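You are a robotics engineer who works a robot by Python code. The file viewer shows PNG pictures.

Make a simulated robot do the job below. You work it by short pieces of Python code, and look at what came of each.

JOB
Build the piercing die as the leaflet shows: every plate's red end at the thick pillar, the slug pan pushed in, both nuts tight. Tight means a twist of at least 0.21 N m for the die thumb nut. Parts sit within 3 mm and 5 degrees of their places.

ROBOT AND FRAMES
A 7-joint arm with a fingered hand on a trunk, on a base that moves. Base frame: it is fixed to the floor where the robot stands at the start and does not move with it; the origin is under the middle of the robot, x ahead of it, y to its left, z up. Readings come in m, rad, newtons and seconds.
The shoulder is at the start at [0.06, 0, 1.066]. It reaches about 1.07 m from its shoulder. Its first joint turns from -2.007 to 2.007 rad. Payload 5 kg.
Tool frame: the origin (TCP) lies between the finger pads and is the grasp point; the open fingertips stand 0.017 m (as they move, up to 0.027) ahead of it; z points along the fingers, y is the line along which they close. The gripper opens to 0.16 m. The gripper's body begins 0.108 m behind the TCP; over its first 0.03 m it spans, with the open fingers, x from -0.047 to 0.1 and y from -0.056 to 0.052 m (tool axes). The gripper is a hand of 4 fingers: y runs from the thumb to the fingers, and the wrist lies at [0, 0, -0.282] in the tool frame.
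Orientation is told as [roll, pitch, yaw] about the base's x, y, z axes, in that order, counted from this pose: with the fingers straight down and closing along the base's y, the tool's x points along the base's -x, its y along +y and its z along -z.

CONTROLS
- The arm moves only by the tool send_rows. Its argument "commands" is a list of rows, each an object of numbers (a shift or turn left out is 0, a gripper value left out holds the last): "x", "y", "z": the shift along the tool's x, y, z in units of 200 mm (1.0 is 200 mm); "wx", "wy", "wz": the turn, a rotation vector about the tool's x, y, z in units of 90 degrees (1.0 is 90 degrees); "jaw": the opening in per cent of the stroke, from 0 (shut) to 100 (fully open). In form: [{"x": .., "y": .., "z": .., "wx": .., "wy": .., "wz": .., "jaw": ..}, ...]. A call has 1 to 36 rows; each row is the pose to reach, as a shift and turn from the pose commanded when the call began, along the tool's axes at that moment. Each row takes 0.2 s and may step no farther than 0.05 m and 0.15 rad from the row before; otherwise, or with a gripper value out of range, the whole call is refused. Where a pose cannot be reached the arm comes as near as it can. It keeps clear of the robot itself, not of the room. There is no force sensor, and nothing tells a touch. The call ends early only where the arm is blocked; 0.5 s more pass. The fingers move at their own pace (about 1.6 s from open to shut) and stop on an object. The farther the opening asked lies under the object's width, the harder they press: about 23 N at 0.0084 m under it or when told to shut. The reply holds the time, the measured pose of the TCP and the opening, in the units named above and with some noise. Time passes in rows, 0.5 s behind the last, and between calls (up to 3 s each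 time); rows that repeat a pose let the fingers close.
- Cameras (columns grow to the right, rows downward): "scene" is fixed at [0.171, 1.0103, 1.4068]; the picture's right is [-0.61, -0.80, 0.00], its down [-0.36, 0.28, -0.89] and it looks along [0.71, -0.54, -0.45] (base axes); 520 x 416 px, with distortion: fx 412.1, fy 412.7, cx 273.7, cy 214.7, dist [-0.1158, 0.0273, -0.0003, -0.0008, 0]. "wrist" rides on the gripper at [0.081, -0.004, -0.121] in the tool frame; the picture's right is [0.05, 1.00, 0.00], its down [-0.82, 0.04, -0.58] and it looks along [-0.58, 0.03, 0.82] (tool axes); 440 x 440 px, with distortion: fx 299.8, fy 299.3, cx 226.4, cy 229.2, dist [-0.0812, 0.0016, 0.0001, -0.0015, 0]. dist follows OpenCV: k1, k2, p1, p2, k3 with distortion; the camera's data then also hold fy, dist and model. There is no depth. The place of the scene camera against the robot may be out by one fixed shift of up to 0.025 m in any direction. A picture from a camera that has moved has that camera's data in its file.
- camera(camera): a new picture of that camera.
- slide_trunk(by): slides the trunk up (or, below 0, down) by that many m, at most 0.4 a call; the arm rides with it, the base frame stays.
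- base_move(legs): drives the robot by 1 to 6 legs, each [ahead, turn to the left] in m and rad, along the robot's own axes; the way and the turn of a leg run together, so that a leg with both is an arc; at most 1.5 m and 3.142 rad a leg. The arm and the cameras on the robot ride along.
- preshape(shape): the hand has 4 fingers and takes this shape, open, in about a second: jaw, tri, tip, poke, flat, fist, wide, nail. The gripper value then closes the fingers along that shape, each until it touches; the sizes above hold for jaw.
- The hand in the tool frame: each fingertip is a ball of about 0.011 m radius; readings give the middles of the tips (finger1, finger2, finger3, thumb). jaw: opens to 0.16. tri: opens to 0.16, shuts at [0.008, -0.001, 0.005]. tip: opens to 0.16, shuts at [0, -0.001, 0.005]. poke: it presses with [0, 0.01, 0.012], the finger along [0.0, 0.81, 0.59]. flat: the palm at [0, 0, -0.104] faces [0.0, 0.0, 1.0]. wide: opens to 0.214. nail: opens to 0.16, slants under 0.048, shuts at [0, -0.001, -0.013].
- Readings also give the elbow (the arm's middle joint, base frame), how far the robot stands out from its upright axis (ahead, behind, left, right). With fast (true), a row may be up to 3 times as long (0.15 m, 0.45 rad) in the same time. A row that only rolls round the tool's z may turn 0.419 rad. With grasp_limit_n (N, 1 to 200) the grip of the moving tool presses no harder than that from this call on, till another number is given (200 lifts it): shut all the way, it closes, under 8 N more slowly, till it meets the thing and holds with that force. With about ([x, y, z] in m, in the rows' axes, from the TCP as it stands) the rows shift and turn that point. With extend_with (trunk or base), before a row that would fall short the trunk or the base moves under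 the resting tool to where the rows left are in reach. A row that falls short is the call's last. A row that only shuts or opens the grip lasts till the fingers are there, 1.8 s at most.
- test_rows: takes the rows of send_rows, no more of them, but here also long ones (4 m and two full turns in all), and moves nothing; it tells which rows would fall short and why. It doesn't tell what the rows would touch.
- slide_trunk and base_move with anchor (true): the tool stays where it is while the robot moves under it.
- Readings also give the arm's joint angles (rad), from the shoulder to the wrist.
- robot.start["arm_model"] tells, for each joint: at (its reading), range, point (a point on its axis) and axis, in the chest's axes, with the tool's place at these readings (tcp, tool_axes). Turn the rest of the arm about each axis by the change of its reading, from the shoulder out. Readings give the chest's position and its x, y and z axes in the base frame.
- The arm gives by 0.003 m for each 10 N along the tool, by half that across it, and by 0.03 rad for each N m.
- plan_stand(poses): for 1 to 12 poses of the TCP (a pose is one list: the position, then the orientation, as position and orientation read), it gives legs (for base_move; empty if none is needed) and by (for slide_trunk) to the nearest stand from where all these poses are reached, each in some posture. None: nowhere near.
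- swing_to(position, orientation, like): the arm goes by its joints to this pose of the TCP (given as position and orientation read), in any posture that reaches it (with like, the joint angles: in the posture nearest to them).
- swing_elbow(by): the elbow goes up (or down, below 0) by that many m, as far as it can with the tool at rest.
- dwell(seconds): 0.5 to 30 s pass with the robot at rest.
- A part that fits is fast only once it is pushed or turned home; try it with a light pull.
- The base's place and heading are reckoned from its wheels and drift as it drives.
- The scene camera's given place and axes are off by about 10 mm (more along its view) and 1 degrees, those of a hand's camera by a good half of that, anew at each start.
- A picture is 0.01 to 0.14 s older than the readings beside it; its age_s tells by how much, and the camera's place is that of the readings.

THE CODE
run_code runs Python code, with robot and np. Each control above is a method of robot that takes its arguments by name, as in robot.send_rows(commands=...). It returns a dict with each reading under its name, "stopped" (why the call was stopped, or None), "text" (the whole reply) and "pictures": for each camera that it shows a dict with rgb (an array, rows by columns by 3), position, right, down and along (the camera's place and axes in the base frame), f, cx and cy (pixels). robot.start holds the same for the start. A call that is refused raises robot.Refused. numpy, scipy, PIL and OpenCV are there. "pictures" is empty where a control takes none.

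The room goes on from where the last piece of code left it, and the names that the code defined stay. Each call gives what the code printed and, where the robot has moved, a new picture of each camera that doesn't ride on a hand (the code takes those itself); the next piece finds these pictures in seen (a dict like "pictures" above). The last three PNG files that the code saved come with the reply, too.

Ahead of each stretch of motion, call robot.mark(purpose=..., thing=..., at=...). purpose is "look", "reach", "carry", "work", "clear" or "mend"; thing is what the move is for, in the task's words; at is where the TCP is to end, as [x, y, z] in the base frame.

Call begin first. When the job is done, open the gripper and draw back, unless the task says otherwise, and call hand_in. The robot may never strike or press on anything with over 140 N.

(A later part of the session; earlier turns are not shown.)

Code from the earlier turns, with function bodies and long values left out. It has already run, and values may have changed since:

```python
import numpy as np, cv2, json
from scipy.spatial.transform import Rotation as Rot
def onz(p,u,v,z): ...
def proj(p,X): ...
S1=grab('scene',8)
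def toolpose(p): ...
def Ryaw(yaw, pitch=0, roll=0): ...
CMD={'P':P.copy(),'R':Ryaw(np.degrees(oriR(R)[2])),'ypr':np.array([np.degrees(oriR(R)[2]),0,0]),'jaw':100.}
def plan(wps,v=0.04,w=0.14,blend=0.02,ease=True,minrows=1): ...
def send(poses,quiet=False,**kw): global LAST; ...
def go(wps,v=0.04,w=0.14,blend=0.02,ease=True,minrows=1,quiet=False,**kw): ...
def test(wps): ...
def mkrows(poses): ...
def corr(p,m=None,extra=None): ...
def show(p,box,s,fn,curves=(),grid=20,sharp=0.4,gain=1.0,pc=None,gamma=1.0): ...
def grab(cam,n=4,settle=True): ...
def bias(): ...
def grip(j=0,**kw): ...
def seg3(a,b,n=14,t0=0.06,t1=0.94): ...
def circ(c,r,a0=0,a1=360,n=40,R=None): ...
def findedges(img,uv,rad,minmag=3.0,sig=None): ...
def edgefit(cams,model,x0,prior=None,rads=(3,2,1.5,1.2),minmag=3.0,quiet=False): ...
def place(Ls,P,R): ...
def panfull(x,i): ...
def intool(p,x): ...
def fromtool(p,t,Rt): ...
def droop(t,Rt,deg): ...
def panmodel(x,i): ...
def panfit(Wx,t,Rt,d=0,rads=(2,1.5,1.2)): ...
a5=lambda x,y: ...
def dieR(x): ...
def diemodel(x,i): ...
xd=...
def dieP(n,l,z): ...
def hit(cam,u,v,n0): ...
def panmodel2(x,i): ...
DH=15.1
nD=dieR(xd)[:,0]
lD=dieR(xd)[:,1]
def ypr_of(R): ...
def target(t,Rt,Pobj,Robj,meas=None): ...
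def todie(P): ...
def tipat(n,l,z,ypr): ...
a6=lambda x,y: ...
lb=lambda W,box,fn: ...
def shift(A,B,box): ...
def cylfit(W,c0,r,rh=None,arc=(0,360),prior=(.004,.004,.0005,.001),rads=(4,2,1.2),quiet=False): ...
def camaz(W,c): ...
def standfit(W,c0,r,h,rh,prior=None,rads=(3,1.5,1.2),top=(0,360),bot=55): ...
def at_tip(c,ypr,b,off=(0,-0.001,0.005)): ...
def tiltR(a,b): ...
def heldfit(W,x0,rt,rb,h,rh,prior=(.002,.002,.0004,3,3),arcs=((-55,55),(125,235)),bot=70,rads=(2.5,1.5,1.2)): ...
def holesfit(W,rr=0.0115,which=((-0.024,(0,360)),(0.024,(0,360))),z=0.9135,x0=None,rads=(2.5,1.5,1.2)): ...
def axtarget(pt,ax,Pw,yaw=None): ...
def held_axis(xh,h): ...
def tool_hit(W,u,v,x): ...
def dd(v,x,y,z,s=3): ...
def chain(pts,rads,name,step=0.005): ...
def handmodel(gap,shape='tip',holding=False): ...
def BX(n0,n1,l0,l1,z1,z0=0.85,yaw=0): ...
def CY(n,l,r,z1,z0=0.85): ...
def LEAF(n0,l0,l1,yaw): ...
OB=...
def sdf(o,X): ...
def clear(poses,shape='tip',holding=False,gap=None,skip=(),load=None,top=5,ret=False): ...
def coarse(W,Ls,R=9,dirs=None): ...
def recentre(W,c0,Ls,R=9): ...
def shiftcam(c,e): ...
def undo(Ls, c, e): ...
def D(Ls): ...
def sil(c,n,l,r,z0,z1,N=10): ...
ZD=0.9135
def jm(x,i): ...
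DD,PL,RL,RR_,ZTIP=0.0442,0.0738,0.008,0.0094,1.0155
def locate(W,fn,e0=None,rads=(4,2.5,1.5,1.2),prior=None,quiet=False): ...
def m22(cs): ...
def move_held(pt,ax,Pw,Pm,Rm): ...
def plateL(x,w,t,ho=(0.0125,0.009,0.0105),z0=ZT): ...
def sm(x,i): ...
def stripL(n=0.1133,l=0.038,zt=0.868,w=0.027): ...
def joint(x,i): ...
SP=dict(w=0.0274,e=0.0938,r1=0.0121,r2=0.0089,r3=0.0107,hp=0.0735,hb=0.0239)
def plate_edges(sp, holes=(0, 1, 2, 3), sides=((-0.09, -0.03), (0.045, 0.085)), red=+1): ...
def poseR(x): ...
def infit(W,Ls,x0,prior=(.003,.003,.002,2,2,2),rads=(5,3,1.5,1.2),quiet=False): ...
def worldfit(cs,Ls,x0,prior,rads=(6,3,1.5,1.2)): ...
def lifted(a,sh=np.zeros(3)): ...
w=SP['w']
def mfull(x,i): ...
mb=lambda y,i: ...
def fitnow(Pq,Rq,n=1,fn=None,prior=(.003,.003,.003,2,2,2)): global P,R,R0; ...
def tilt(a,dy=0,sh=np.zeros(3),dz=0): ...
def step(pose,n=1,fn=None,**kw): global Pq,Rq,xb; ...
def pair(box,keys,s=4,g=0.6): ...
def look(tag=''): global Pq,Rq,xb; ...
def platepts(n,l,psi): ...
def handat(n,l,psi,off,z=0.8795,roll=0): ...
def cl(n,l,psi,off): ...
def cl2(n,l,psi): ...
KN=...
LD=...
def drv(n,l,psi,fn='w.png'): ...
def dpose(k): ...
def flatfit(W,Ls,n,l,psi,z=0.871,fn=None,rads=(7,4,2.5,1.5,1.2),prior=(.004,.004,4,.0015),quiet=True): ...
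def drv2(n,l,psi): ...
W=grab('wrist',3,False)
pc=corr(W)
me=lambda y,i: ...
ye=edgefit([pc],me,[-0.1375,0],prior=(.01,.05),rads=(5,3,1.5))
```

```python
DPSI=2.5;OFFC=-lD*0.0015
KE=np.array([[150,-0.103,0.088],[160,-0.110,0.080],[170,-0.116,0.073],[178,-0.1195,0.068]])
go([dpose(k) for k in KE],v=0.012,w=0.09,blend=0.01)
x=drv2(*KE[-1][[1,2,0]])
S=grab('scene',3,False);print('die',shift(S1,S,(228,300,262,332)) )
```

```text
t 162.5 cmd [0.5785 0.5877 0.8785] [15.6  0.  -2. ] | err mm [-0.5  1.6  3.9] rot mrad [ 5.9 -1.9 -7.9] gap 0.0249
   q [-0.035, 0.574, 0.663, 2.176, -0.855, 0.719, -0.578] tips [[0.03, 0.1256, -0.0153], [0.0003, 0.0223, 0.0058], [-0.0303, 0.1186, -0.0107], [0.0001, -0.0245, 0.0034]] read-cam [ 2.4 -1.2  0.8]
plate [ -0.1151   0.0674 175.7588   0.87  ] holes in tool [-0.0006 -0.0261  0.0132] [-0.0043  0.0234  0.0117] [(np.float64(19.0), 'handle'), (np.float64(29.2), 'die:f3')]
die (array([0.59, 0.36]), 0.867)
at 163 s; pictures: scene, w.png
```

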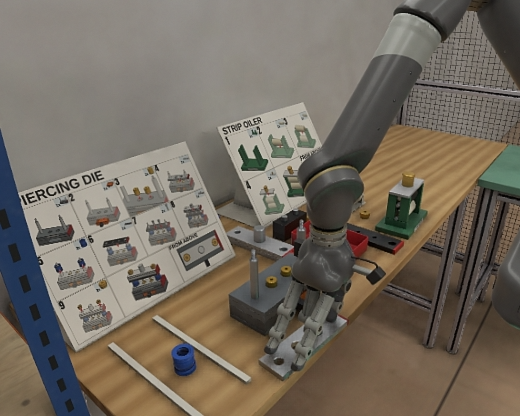

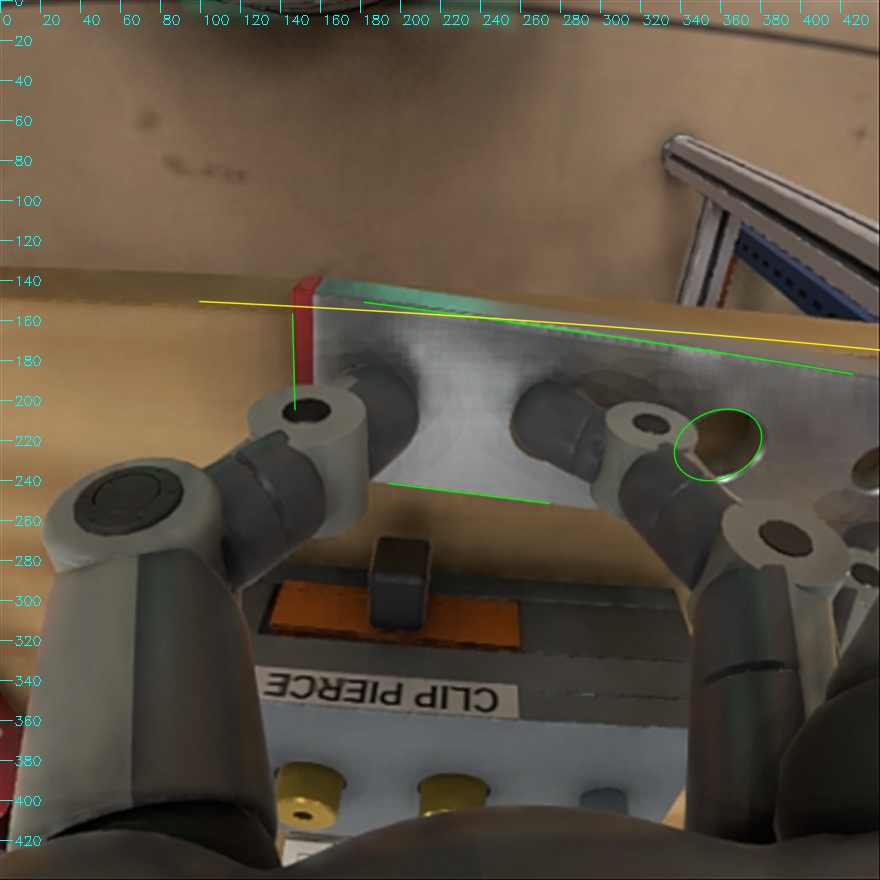

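```python
DPSI=4.0;OFFC=-lD*0.0015-nD*0.002
go([dpose([179,-0.125,0.064])],v=0.005,w=0.04)
x=drv2(-0.122,0.064,179)
W=grab('wrist',3,False);pc=corr(W)
me=lambda y,i:[np.array([dieP(y[0],l_,x[3]-0.010) for l_ in np.linspace(-0.10,-0.04,16)])]
ye=edgefit([pc],me,[-0.140],prior=(.01,),rads=(4,3,1.5));print('COM inside by',x[0]-ye[0])
show(W,(0,110,440,300),3,'a.png',me(ye,0))
```

```text
t 163.4 cmd [0.5731 0.582  0.8785] [18.1  0.  -2. ] | err mm [2.1 2.6 2.5] rot mrad [-0.6 -3.3 -4. ] gap 0.0253
   q [-0.026, 0.567, 0.672, 2.194, -0.864, 0.716, -0.613] tips [[0.03, 0.1256, -0.0153], [0.0003, 0.0223, 0.0058], [-0.0303, 0.1186, -0.0107], [0.0001, -0.0245, 0.0034]] read-cam [ 0.  -1.5  1.6]
plate [ -0.1213   0.064  178.5919   0.8684] holes in tool [-0.0007 -0.0259  0.0136] [-0.0043  0.0235  0.0118] [(np.float64(22.3), 'handle'), (np.float64(35.8), 'bat1')]
fit [-0.1397] sd [0.0001]
  med res px [(16, 0.02)]
COM inside by 0.018397336727021846
at 163 s; pictures: scene, w.png, a.png
```

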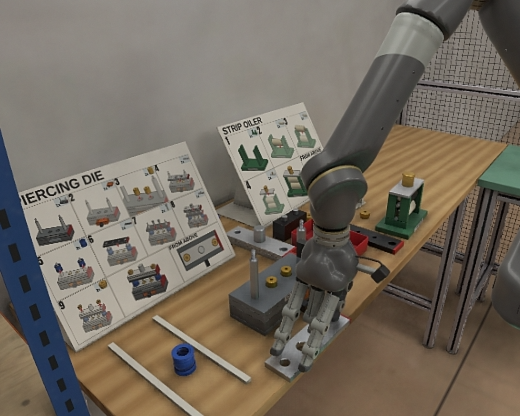

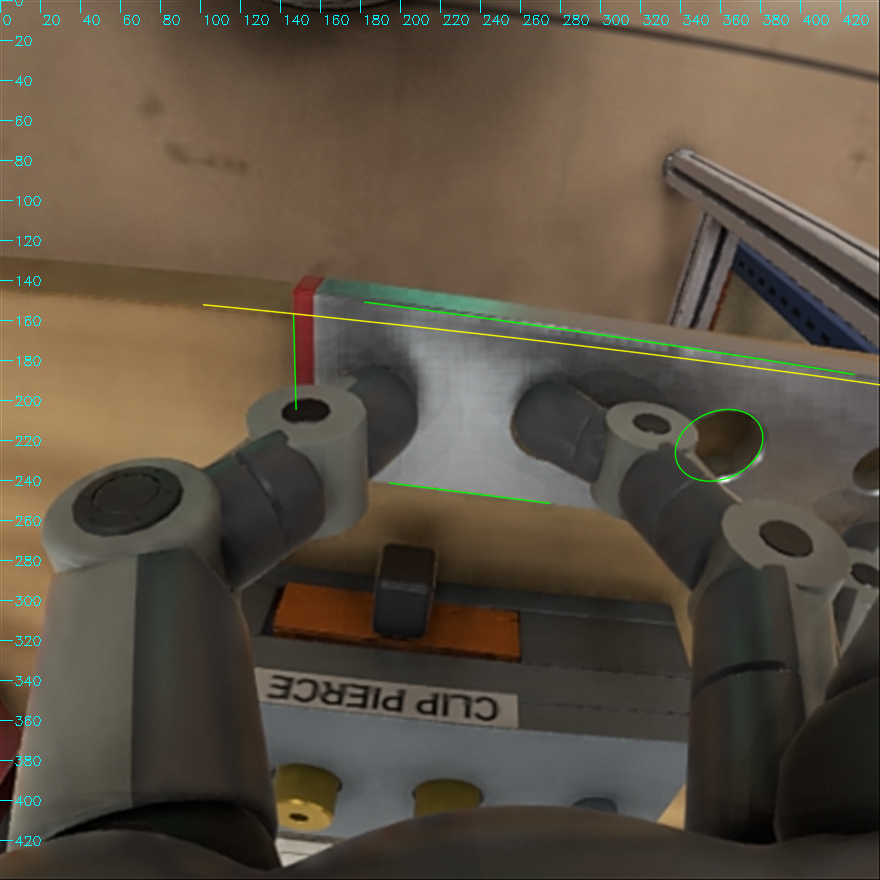

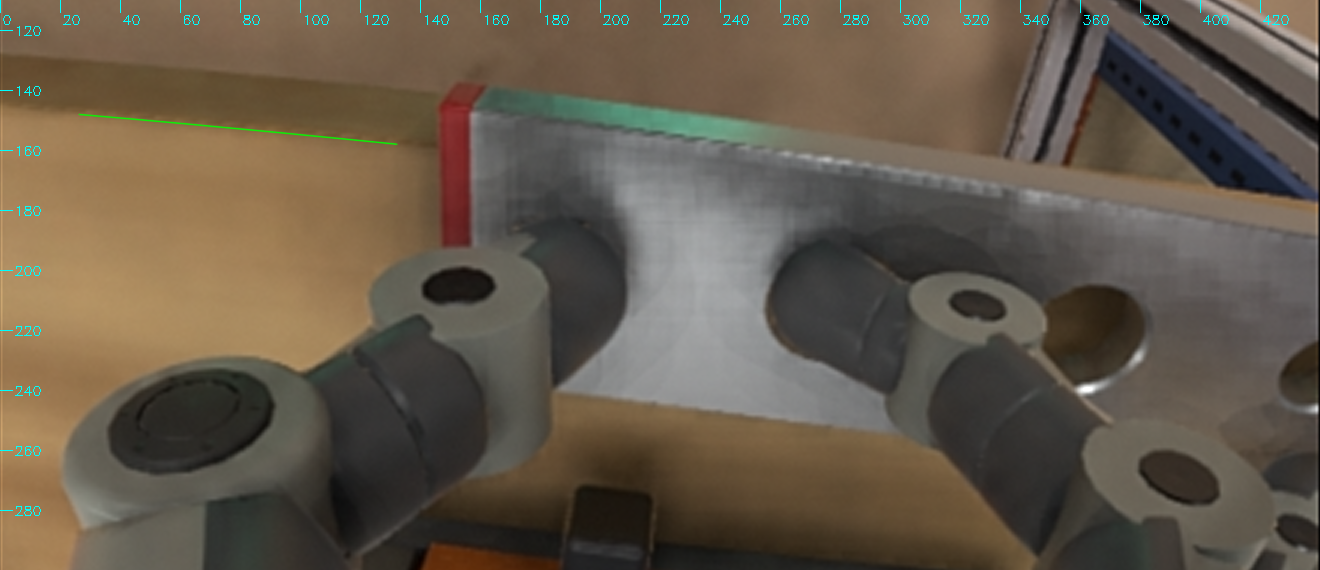

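```python
xp=x.copy()
OB['strip']=BX(xp[0]-0.0274,xp[0]+0.0274,xp[1]-0.094,xp[1]+0.094,0.870,z0=0.86,yaw=xp[2]-180)
OB['bench']=BX(-0.139,0.44,-1.1,0.37,0.8595,z0=0.80)
U=dieP(xp[0]-0.003,xp[1]-0.03,0.935)
robot.mark(purpose='clear',thing='stripper plate',at=U.tolist())
c0=CMD['P'].copy()
go([(c0+[0,0,0.005]+nD*0.002,[DH+1,0,-2],16),(c0+[0,0,0.025]+nD*0.002,[DH,0,-1],16),(U,[DH-5,0,0],30)],v=0.02,blend=0.006)
LAST=robot.preshape(shape='jaw');CMD['jaw']=100
W=grab('wrist',3);P,R=toolpose(W)
LA=plate_edges(SP,sides=((-0.085,0.085),))
xp=flatfit(W,LA,xp[0],xp[1],xp[2],z=0.8705,fn='w.png',quiet=False)
yg=DH-90+(xp[2]-180);RHO=12.5
def grip_pose(xp,rho=RHO,hf=0.0013,back=0.0):
    Rg=Ryaw(yg,0,rho);s=Rot.from_euler('z',yg+90,degrees=True).apply([1,0,0])
    fc=dieP(xp[0],xp[1],xp[3])+s*(0.0274+0.009)+[0,0,hf]
    return fc-Rg@np.array([0,0.0355,0.0058]),Rg
G,Rg=grip_pose(xp);print(todie(G),'thumb',todie(G+Rg@np.array([0,-0.039,0.0037])))
wps=[(dieP(xp[0]-0.012,xp[1]-0.01,0.935),[yg+45,0,4],50),(G+[0,0,0.035]-nD*0.004,[yg,0,RHO],43),(G+[0,0,0.016],[yg,0,RHO],43)]
ps=plan(wps,0.03,0.14);clear(ps,'jaw');clear([(p_,y_,min(100,j_+30)) for p_,y_,j_ in ps[:8]],'jaw');clear([(G,np.array([yg,0,RHO]),43)],'jaw');test(wps)
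```

```text
t 165.3 cmd [0.5715 0.6014 0.935 ] [10.1  0.   0. ] | err mm [ 0.8  0.5 -1. ] rot mrad [ 0.5 -4.5 -1.4] gap 0.0484
   q [0.033, 0.468, 0.759, 2.166, -0.724, 0.805, -0.625] tips [[0.03, 0.1256, -0.0153], [-0.001, 0.0336, 0.0055], [-0.0303, 0.1186, -0.0107], [-0.0009, -0.0373, 0.0041]] read-cam [ 1.5 -1.1  0.6]
fit [ -0.1223   0.0641 178.3582   0.8712] sd [0.0001 0.     0.0434 0.0001]
  med res px [(10, 0.62), (10, -0.47), (37, -0.16), (36, -0.11), (36, -0.0), (38, 0.25)]
[-0.1219  0.0641  0.8705] thumb [-0.1591  0.0652  0.8585]
clear: [('strip', 6, 'thumb', 12), ('die', 11, 'f1', 12), ('handle', 15, 'f3', 12), ('bench', 18, 'thumb', 12), ('pilL', 44, 'f3', 6)] rows 13
clear: [('die', 5, 'f3', 7), ('pilL', 33, 'f3', 7), ('butL', 45, 'f3', 7), ('strip', 48, 'f1', 7), ('bench', 57, 'f2', 7)] rows 8
clear: [('bench', 4, 'f2', 0), ('strip', 6, 'thumb', 0), ('die', 11, 'f1', 0), ('handle', 13, 'f3', 0), ('butL', 46, 'f3', 0)] rows 1
every row is in reach
fingertips at the last pose, as now bent (base frame): [[0.648, 0.681, 0.901], [0.653, 0.651, 0.899], [0.661, 0.622, 0.897], [0.483, 0.61, 0.862]]
at 166 s; pictures: scene, w.png
```

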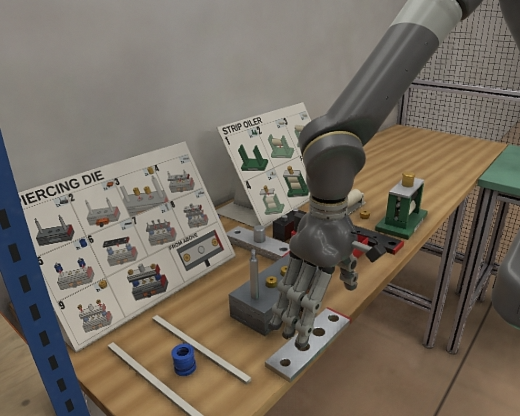

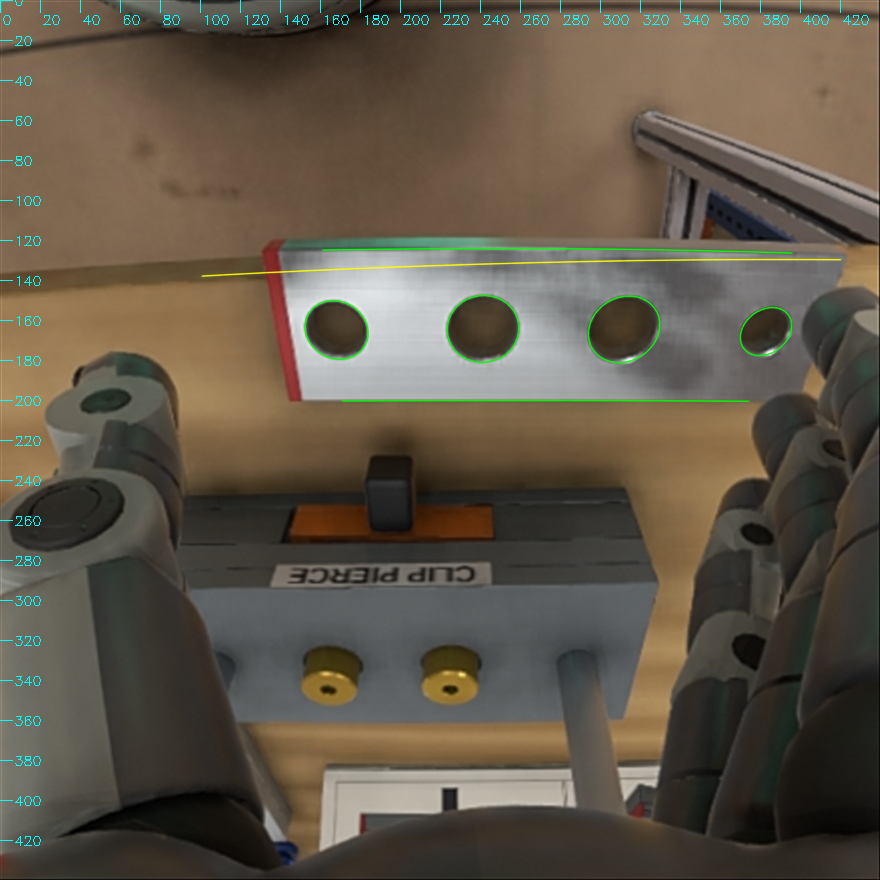

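```python
CMD['jaw']=43;wps=[(p_,y_,43) for p_,y_,j_ in wps]
robot.mark(purpose='reach',thing='stripper plate',at=G.tolist())
go(wps,0.03,0.14)
# visible edges with the camera over the plain end, red end ahead
LG=[seg3([-0.07,-w,0],[-0.045,-w,0],8),seg3([-0.07,w,0],[-0.045,w,0],8),seg3([0.05,-w,0],[0.085,-w,0],8),seg3([0.06,w,0],[0.085,w,0],6),circ([-SP['hb'],0,0],SP['r1']),circ([SP['hb'],0,0],SP['r1']),circ([SP['hp'],0,0],SP['r3']),circ([-SP['hp'],0,0],SP['r2'],-100,100)]
def ptool(W,Ls,Pw,Rw,prior=(.003,.003,.002,2,2,2),rads=(5,3,1.5,1.2),fn=None,quiet=False,box=(60,0,400,340),s=3):
    """6-dof plate fit; returns world pose and tool pose"""
    P,R=toolpose(W)
    m=lambda x,i: place(Ls,Pw+x[:3],Rw@poseR(x))
    x=edgefit([corr(W)],m,np.zeros(6),prior=prior,rads=rads,quiet=quiet)
    Pw2,Rw2=Pw+x[:3],Rw@poseR(x)
    if fn: show(W,box,s,fn,m(x,0))
    return Pw2,Rw2,R.T@(Pw2-P),R.T@Rw2
def tips_in_plate(Pt,Rt,ft=None):
    ft=np.array(LAST['fingertips'] if ft is None else ft);return np.round((ft-Pt)@Rt*1000,1)
W=grab('wrist',3)
Pw,Rw,Pt,Rt=ptool(W,LG,dieP(xp[0],xp[1],xp[3]),Rot.from_euler('z',DH+90+xp[2],degrees=True).as_matrix(),fn='w.png')
print(todie(Pw),Rw[:,2]);print(tips_in_plate(Pt,Rt))
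```

```text
t 169.3 cmd [0.5661 0.6311 0.8865] [-76.5418   0.      12.5   ] | err mm [ 0.1  0.6 -0.4] rot mrad [-0.1  1.7  0.7] gap 0.0683
   q [-0.628, 0.443, 0.162, 2.25, -0.761, 0.426, 1.279] tips [[0.0306, 0.045, 0.0065], [-0.0002, 0.0451, 0.0062], [-0.0302, 0.0451, 0.0065], [0.0003, -0.0473, 0.0046]] read-cam [ 0.5 -1.4  1.3]
fit [ 0.0013 -0.0004 -0.0009 -0.2538 -0.133   0.0249] sd [0.     0.     0.0001 0.2872 0.0871 0.0313]
  med res px [(6, 0.17), (8, -0.11), (8, 0.17), (6, -0.18), (39, -0.2), (38, -0.16), (36, 0.21), (39, -0.21)]
[-0.1212  0.0634  0.8703] [0.0038 0.0033 1.    ]
[[-31.8  44.9  19.5]
 [ -1.   44.9  19.7]
 [ 29.   45.   19.3]
 [ -1.5 -45.6   1. ]]
at 169 s; pictures: scene, w.png
```

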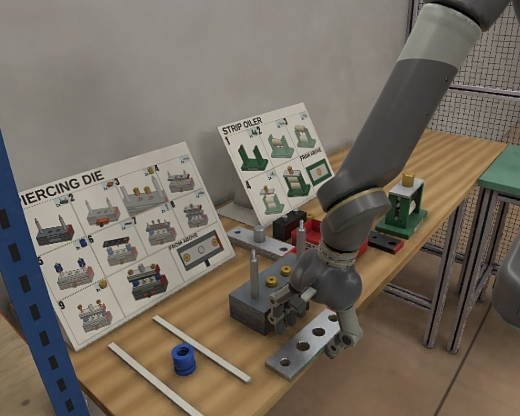

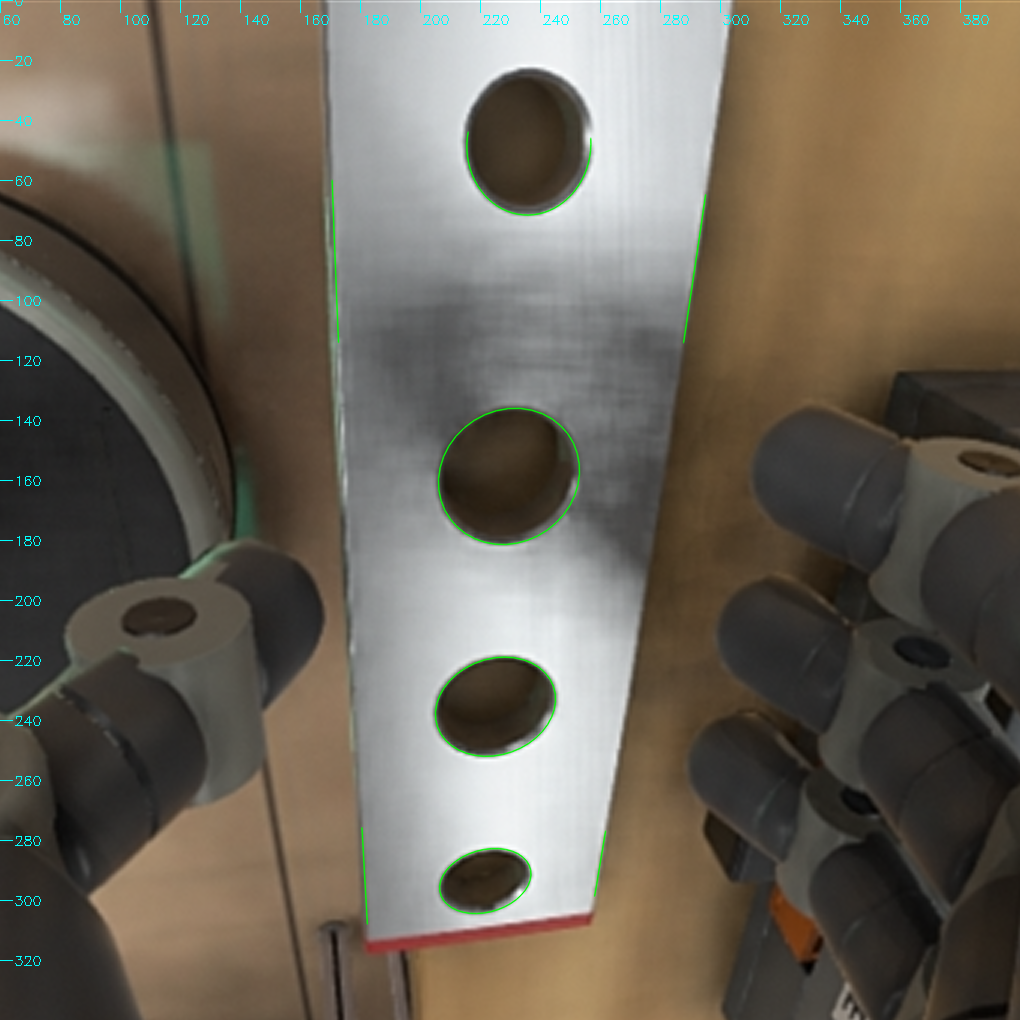

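```python
G=CMD['P']+Rw[:,0]*0.0008-[0,0,0.0163];RHO=11.8
go([(G,[yg,0,RHO],43)],v=0.007)
W=grab('wrist',3)
Pw,Rw,Pt,Rt=ptool(W,LG,Pw,Rw,fn='w.png')
print(todie(Pw),Rw[:,2]);print(tips_in_plate(Pt,Rt))
```

```text
t 170.4 cmd [0.5662 0.6303 0.8702] [-76.5418   0.      11.8   ] | err mm [ 0.4 -0.3  0.3] rot mrad [ 1.1  2.  -0. ] gap 0.0683
   q [-0.634, 0.482, 0.145, 2.244, -0.768, 0.391, 1.3] tips [[0.0306, 0.045, 0.0065], [-0.0002, 0.0451, 0.0062], [-0.0302, 0.0451, 0.0065], [0.0003, -0.0473, 0.0046]] read-cam [ 1.3 -1.1  0. ]
fit [-0.0008 -0.      0.0009  0.1514  0.0628 -0.032 ] sd [0.     0.     0.0001 0.2565 0.0719 0.0309]
  med res px [(7, 0.21), (8, -0.12), (8, 0.26), (6, -0.14), (34, -0.18), (39, -0.24), (37, 0.17), (40, -0.27)]
[-0.122   0.0636  0.8712] [0.0015 0.0016 1.    ]
[[-29.9  45.9   2.2]
 [  0.9  45.9   2.5]
 [ 30.9  46.    2.1]
 [  0.4 -44.9 -14.9]]
at 170 s; pictures: scene, w.png
```

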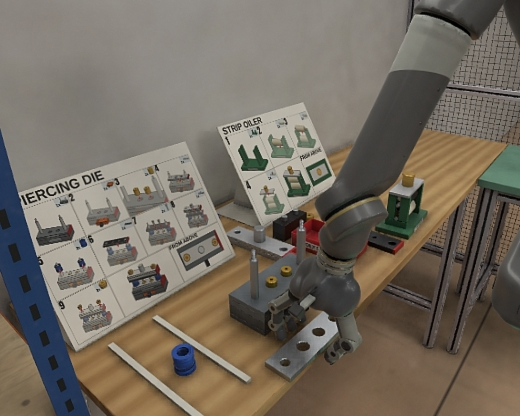

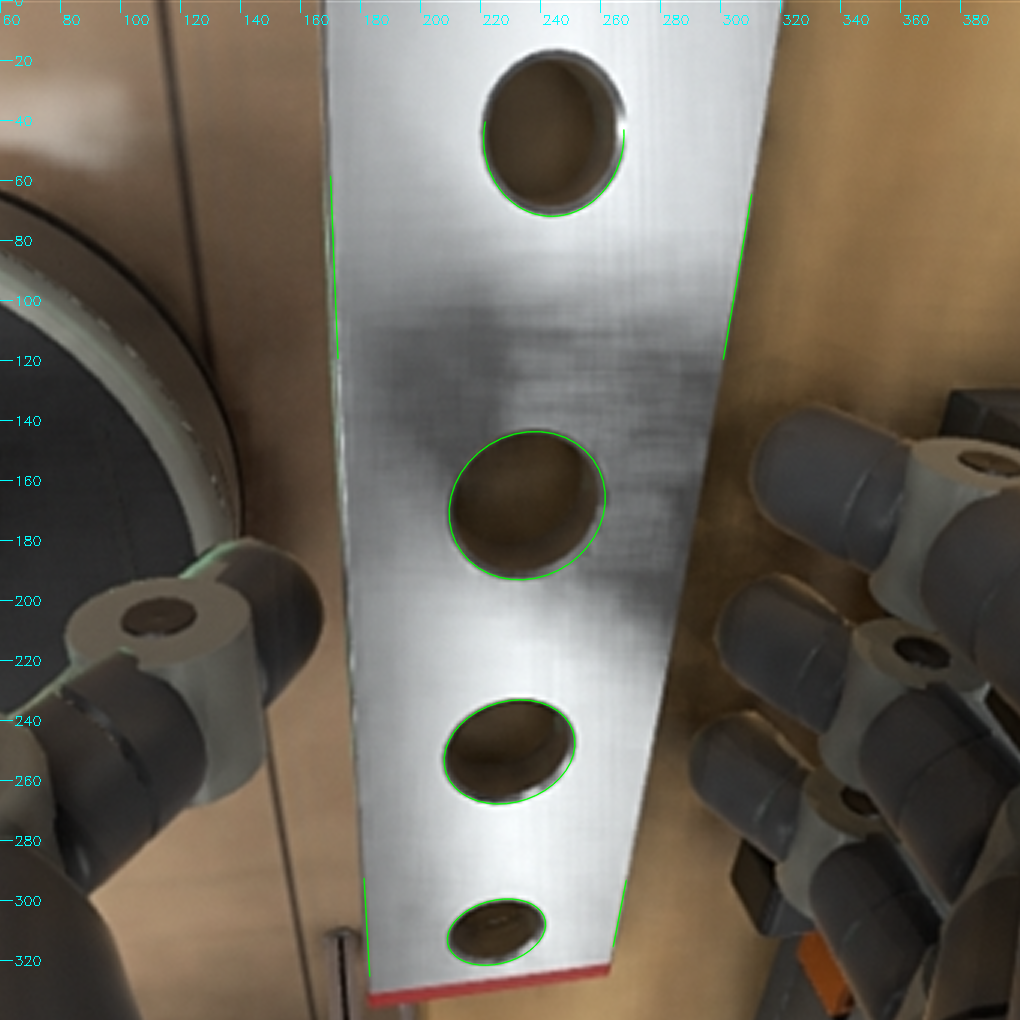

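```python
grip(0);r=send([(CMD['P'].copy(),CMD['ypr'].copy(),0)]*2,quiet=True)
W=grab('wrist',2,False)
Pw,Rw,Pt,Rt=ptool(W,LG,Pw,Rw,fn='w.png')
print(todie(Pw),Rw[:,2],r['finger_gap'],bias());print(tips_in_plate(Pt,Rt))
```

```text
t 171.7 cmd [0.5662 0.6303 0.8702] [-76.5418   0.      11.8   ] | err mm [-0.9  0.3  0.8] rot mrad [-0.  -0.8 -0.2] gap 0.0522
   q [-0.641, 0.482, 0.141, 2.246, -0.771, 0.389, 1.306] tips [[0.0307, 0.0363, 0.0055], [0.0004, 0.0357, 0.006], [-0.03, 0.0364, 0.0062], [-0.0005, -0.0395, 0.0034]] read-cam [ 2.4 -1.1 -0.5]
fit [ 0.0005 -0.0005 -0.0012 -0.1435  0.0209  0.2239] sd [0.     0.     0.0001 0.2475 0.0725 0.0293]
  med res px [(8, 0.12), (8, -0.11), (8, 0.24), (6, -0.04), (35, -0.24), (39, -0.26), (37, 0.17), (38, -0.22)]
[-0.1216  0.063   0.87  ] [0.004  0.0018 1.    ] 0.0519 [-0.0003 -0.0006 -0.0005]
[[-30.4  36.    2. ]
 [ -0.2  35.5   1.3]
 [ 30.3  36.2   1.1]
 [  0.6 -38.6 -12. ]]
at 172 s; pictures: scene, w.png
```

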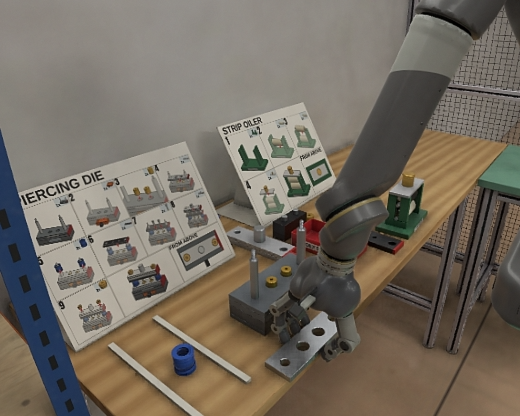

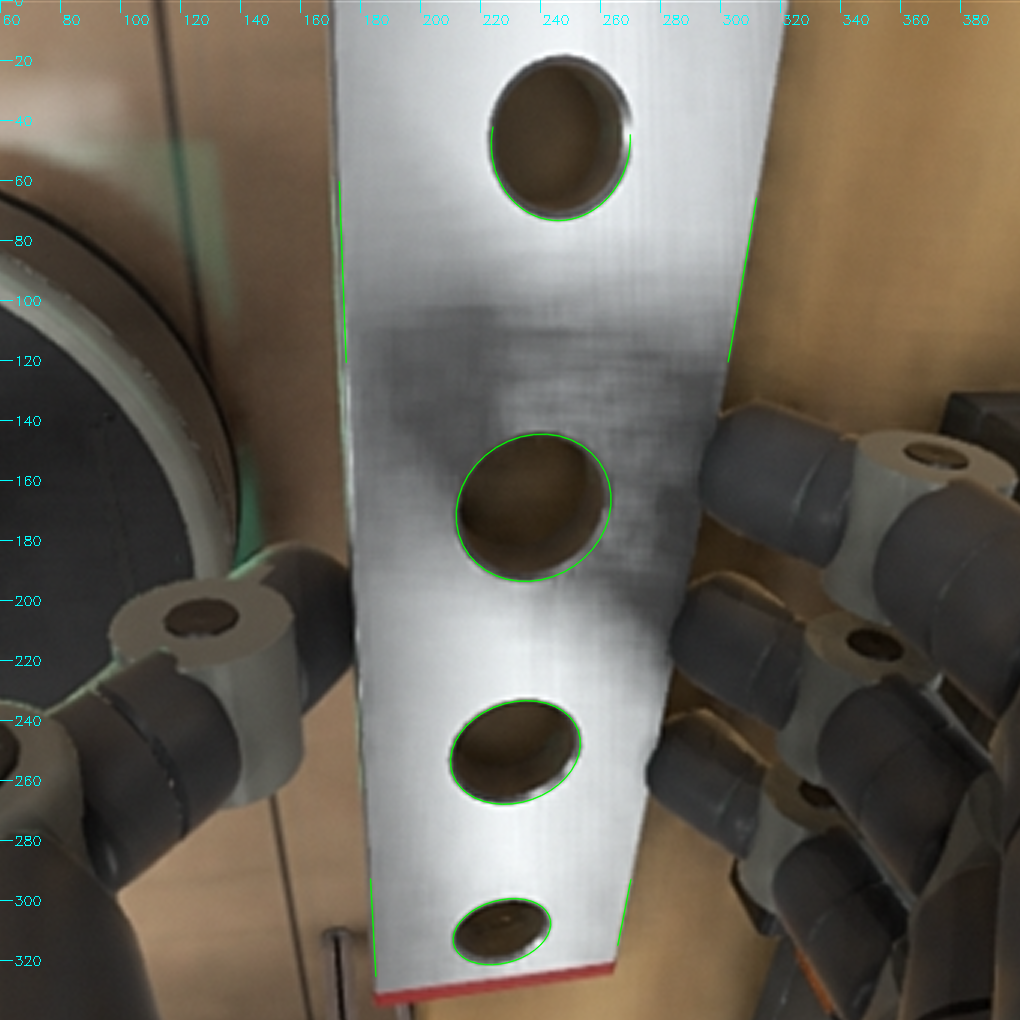

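```python
robot.mark(purpose='carry',thing='stripper plate',at=dieP(0,0,0.94).tolist())
Pt0,Rt0=Pt.copy(),Rt.copy()
G=CMD['P'].copy();ypr=CMD['ypr'].copy()
send([(G+[0,0,z],ypr,0) for z in(0.0015,0.0032,0.005)])
def held(Pt,Rt,Ls=None,n=2,fn='w.png',**kw):
    W=grab('wrist',n,False);P,R=toolpose(W)
    Pw,Rw,Pt,Rt=ptool(W,LG if Ls is None else Ls,P+R@Pt,R@Rt,fn=fn,**kw)
    print('world',np.round(todie(Pw),4),'tilt deg',np.round(np.degrees(Rw[:,2]@dieR(xd))[:2],2),'tips',tips_in_plate(Pt,Rt).tolist())
    return W,Pw,Rw,Pt,Rt
W,Pw,Rw,Pt,Rt=held(Pt,Rt)
```

```text
t 173.2 cmd [0.5662 0.6303 0.8752] [-76.5418   0.      11.8   ] | err mm [ 0.4 -0.4 -5.4] rot mrad [ 1.5  3.2 -0.4] gap 0.0514
   q [-0.63, 0.476, 0.15, 2.246, -0.764, 0.394, 1.293] tips [[0.0299, 0.0352, 0.0054], [-0.0008, 0.0349, 0.0065], [-0.0299, 0.0351, 0.0062], [-0.0005, -0.0395, 0.0034]] read-cam [ 1.6 -0.3  3.3]
fit [-0.0003  0.     -0.0004  0.2683 -0.5747 -0.2361] sd [0.     0.     0.0001 0.2639 0.0786 0.0323]
  med res px [(8, 0.2), (8, -0.09), (7, 0.21), (6, -0.08), (38, -0.12), (40, -0.28), (36, 0.17), (37, -0.18)]
world [-0.1212  0.0631  0.8698] tilt deg [0.23 0.59] tips [[-29.7, 35.1, 2.3], [1.0, 35.1, 0.8], [30.1, 35.3, 0.8], [0.7, -38.4, -11.4]]
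at 173 s; pictures: scene, w.png
```

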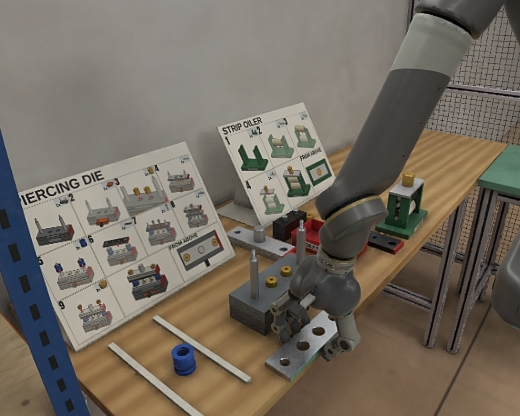

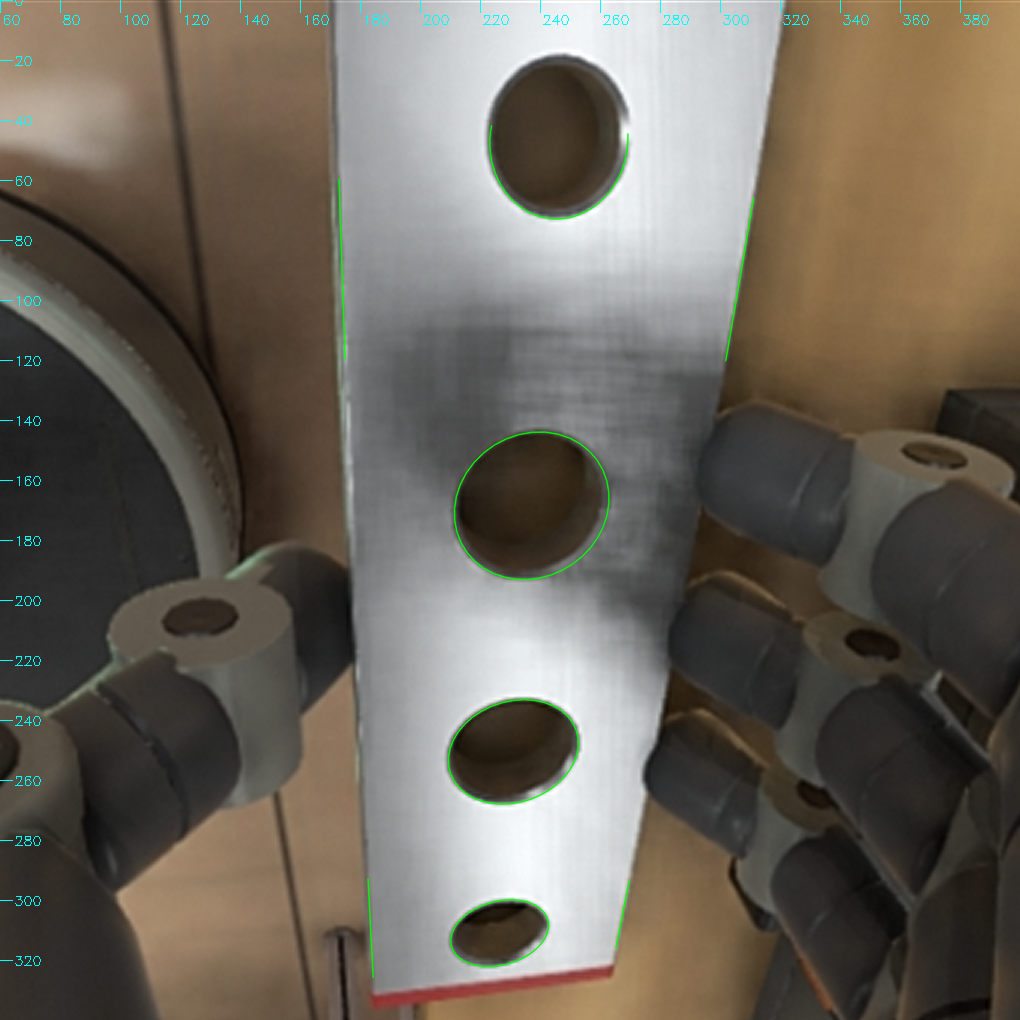

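```python
send([(G+[0,0,z],ypr,0) for z in(0.0075,0.010,0.013)])
W,Pw,Rw,Pt,Rt=held(Pt,Rt)
```

```text
t 174.2 cmd [0.5662 0.6303 0.8832] [-76.5418   0.      11.8   ] | err mm [ 0.7 -0.2 -0.4] rot mrad [1.1 2.4 0.6] gap 0.0514
   q [-0.609, 0.452, 0.173, 2.244, -0.745, 0.426, 1.255] tips [[0.0299, 0.0352, 0.0054], [-0.0008, 0.0349, 0.0065], [-0.0299, 0.0351, 0.0062], [-0.0005, -0.0395, 0.0034]] read-cam [0.9 0.5 1.1]
fit [-0.0001 -0.     -0.      0.1588  0.0345  0.019 ] sd [0.     0.     0.0001 0.2496 0.073  0.0292]
  med res px [(8, 0.02), (8, -0.13), (7, 0.28), (6, -0.08), (36, -0.03), (40, -0.22), (35, 0.11), (39, -0.17)]
world [-0.1209  0.0632  0.8828] tilt deg [0.03 0.59] tips [[-29.7, 35.2, 2.2], [1.0, 35.2, 0.7], [30.1, 35.4, 0.7], [0.7, -38.3, -11.3]]
at 174 s; pictures: scene, w.png
```

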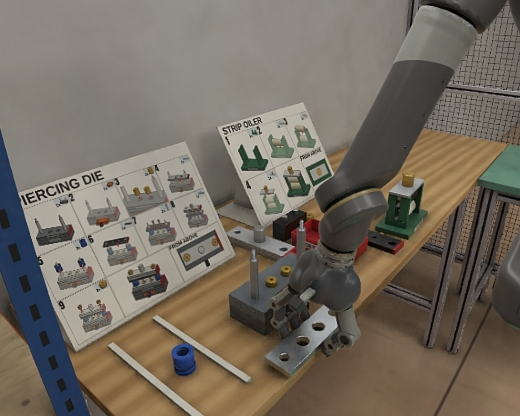

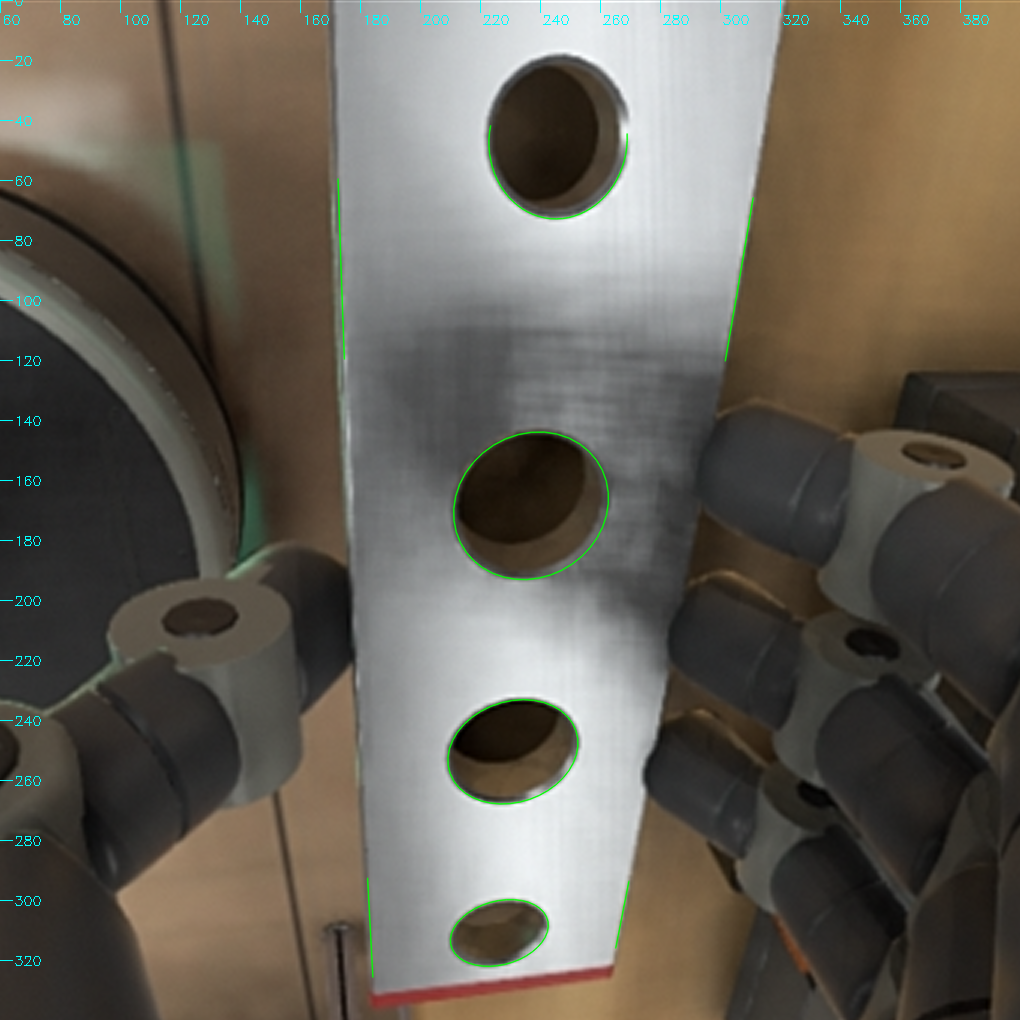

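```python
def pose_for(Pw,Rw,Pt,Rt):
    """tool pose that puts the held part (Pt,Rt in the tool) at Pw,Rw"""
    R_=Rw@Rt.T;return Pw-R_@Pt,ypr_of(R_)
RDIE=Rot.from_euler('z',DH-90,degrees=True).as_matrix()   # plate x (red end) toward -l
Pa,ya=pose_for(dieP(0,0,1.032),RDIE,Pt,Rt);print(todie(Pa),ya)
c0=CMD['P'].copy()
wps=[(np.r_[c0[:2],1.048]+nD*0.012,ya,0),(Pa+[0,0,0.014],ya,0),(Pa,ya,0)]
gx,gy=np.meshgrid(np.linspace(-0.089,0.089,20),np.linspace(-0.0225,0.0225,5));LOADP=np.c_[gx.ravel(),gy.ravel(),np.full(gx.size,-0.005)]
load=(Pt+LOADP@Rt.T,np.full(len(LOADP),0.005))
ps=plan(wps,0.028,0.1,blend=0.035);clear(ps,'jaw',gap=0.052,load=load,skip=('strip',))
print(robot.test_rows(commands=mkrows(ps))['text'])
```

```text
[-0.0003 -0.0003  1.032 ] [-74.789   -0.687   11.6964]
clear: [('pilR', 6, 'load', 11), ('pilL', 6, 'load', 11), ('die', 17, 'f1', 0), ('bench', 20, 'thumb', 0), ('handle', 20, 'f3', 0)] rows 12
every row is in reach
fingertips at the last pose, as now bent (base frame): [[0.728, 0.638, 1.034], [0.736, 0.609, 1.033], [0.743, 0.58, 1.033], [0.665, 0.59, 1.02]]
at 174 s; pictures: scene
```

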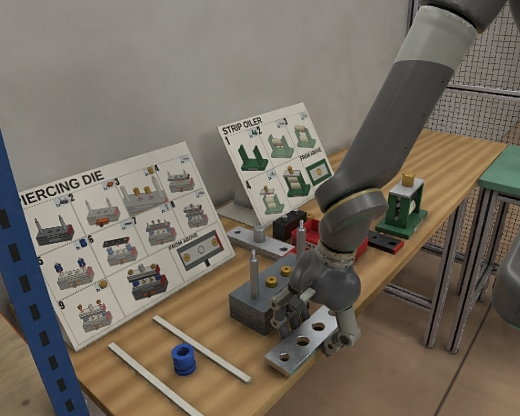

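```python
send(ps)
W,Pw,Rw,Pt,Rt=held(Pt,Rt,n=3,fn=None)
cs=corr(W)
DM=[seg3([-DD,-0.0997,ZD],[-DD,0.0988,ZD]),seg3([DD,-0.0997,ZD],[DD,0.0988,ZD]),seg3([-DD,0.0988,ZD],[DD,0.0988,ZD]),seg3([-DD,-0.0997,ZD],[DD,-0.0997,ZD]),circ([0,PL,ZTIP],0.0035),circ([0,-PL,ZTIP],0.0035),circ([0,PL,0.996],RL),circ([0,-PL,0.996],RR_)]
show(W,(100,0,380,360),3,'w.png',D(DM))
S=grab('scene',3,False);show(S,(200,170,340,300),7,'a.png')
```

```text
t 177.6 cmd [0.7002 0.6006 1.032 ] [-74.789   -0.687   11.6964] | err mm [ 0.9  1.9 -1.3] rot mrad [-4.9  1.5 -3.2] gap 0.0509
   q [-0.25, 0.283, 0.267, 1.983, -0.463, 0.833, 0.442] tips [[0.0299, 0.0352, 0.0054], [-0.0008, 0.0349, 0.0065], [-0.0299, 0.0351, 0.0062], [-0.0005, -0.0395, 0.0034]] read-cam [ 1.1 -1.4  1.4]
fit [-0.0004 -0.0001 -0.0037  7.9296 -0.1297 -0.0782] sd [0.0001 0.     0.0001 0.4467 0.0919 0.0329]
  med res px [(8, 0.39), (8, -0.51), (8, -0.78), (6, 0.14), (36, -0.1), (38, -0.26), (33, 0.15), (40, -0.17)]
world [0.0009 0.0016 1.0269] tilt deg [-7.75  0.41] tips [[-29.7, 36.1, 1.1], [1.0, 35.9, -0.5], [30.1, 36.1, -0.6], [0.7, -38.6, -2.3]]
at 178 s; pictures: scene, w.png, a.png
```

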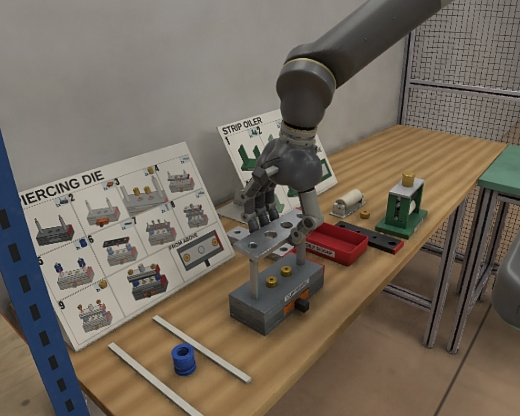

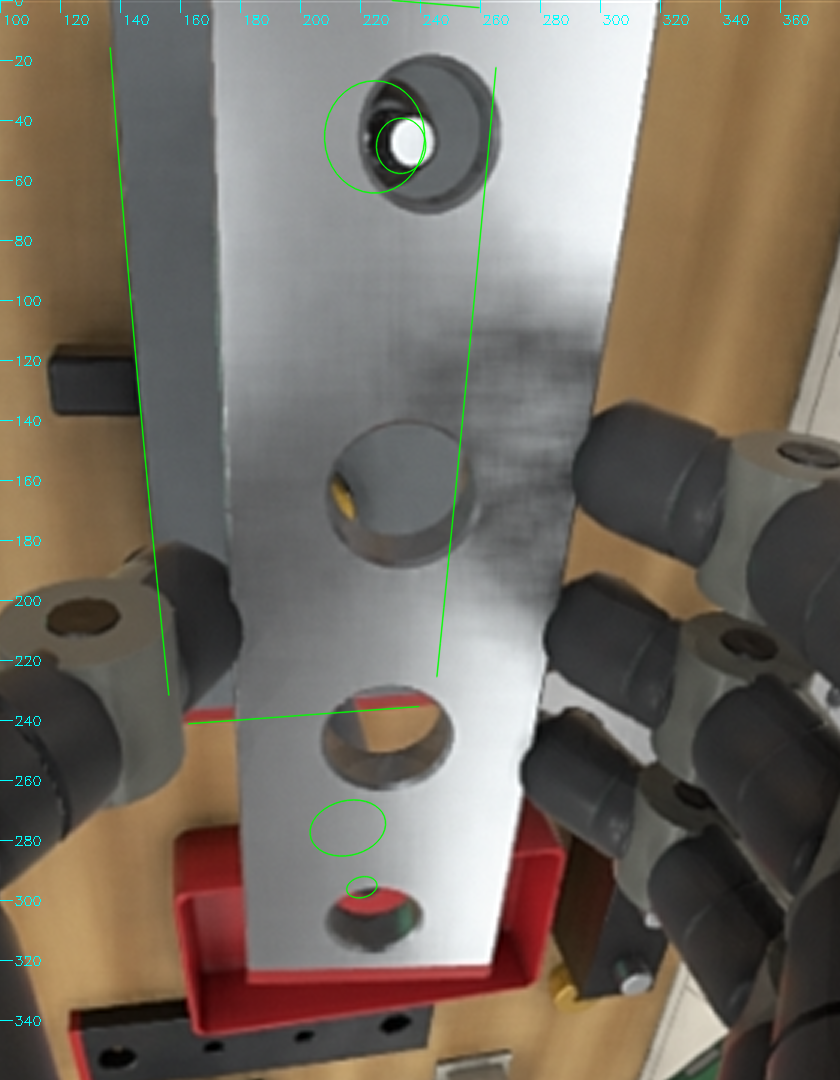

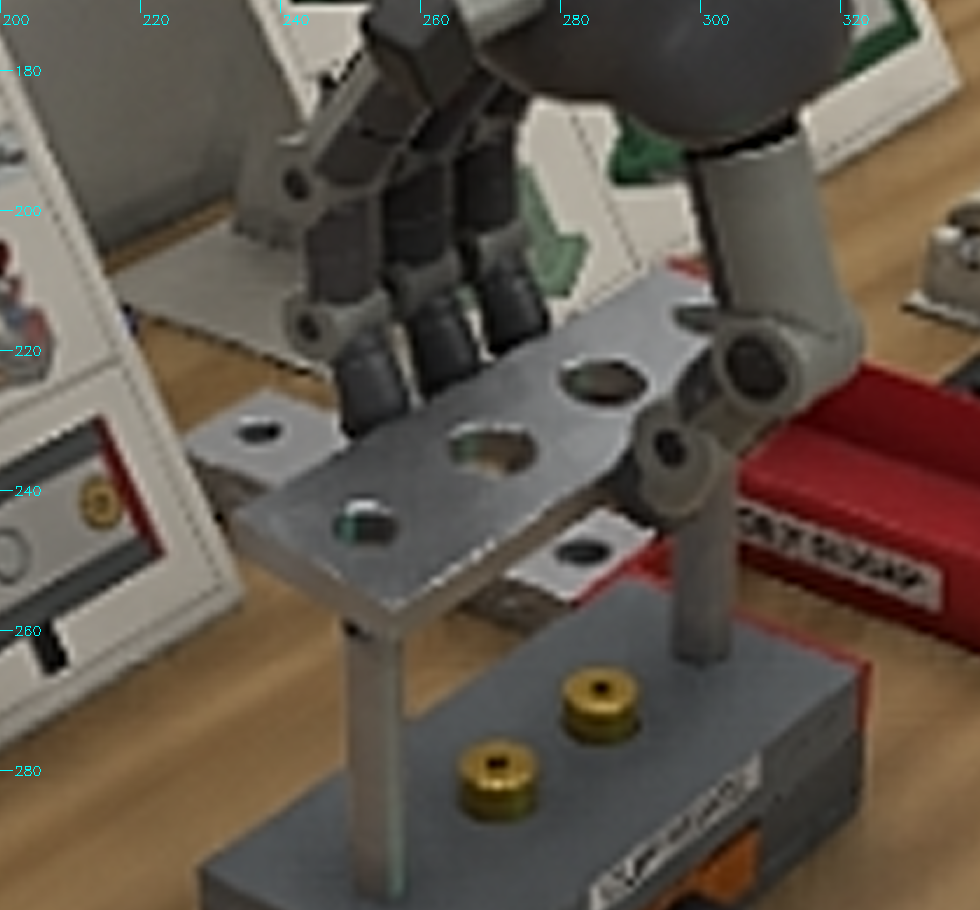

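```python
W,Pw,Rw,Pt,Rt=held(Pt,Rt,n=1,fn=None,quiet=True)
b=bias()
DOFF=nD*0.0016+lD*0.0007
Pa,ya=pose_for(dieP(0,0,1.0085)+DOFF,RDIE,Pt,Rt);Pa=Pa-b
robot.mark(purpose='carry',thing='stripper plate',at=dieP(0,0,0.93).tolist())
go([(Pa,ya,0)],v=0.007,w=0.05,ease=False)
W,Pw,Rw,Pt,Rt=held(Pt,Rt,n=1,fn=None,quiet=True)
show(W,(100,0,380,360),3,'w.png',D(DM))
```

```text
world [0.0009 0.0016 1.0269] tilt deg [-7.69  0.43] tips [[-29.7, 36.1, 1.2], [1.0, 35.9, -0.4], [30.1, 36.1, -0.5], [0.7, -38.6, -2.3]]
t 178.6 cmd [0.7016 0.6    1.0136] [-74.8223  -0.8571   3.8211] | err mm [ 0.7  1.3 -2.6] rot mrad [-0.6  1.6 -2.1] gap 0.0508
   q [-0.175, 0.384, 0.319, 1.885, -0.436, 0.972, 0.316] tips [[0.0299, 0.0352, 0.0054], [-0.0008, 0.0349, 0.0065], [-0.0299, 0.0351, 0.0062], [-0.0005, -0.0395, 0.0034]] read-cam [ 0.9 -1.6  1.6]
world [0.0013 0.0002 1.0071] tilt deg [ 0.28 -0.05] tips [[-29.6, 36.0, 1.3], [1.0, 35.9, -0.2], [30.1, 36.1, -0.3], [0.8, -38.6, -2.3]]
at 179 s; pictures: scene, w.png
```

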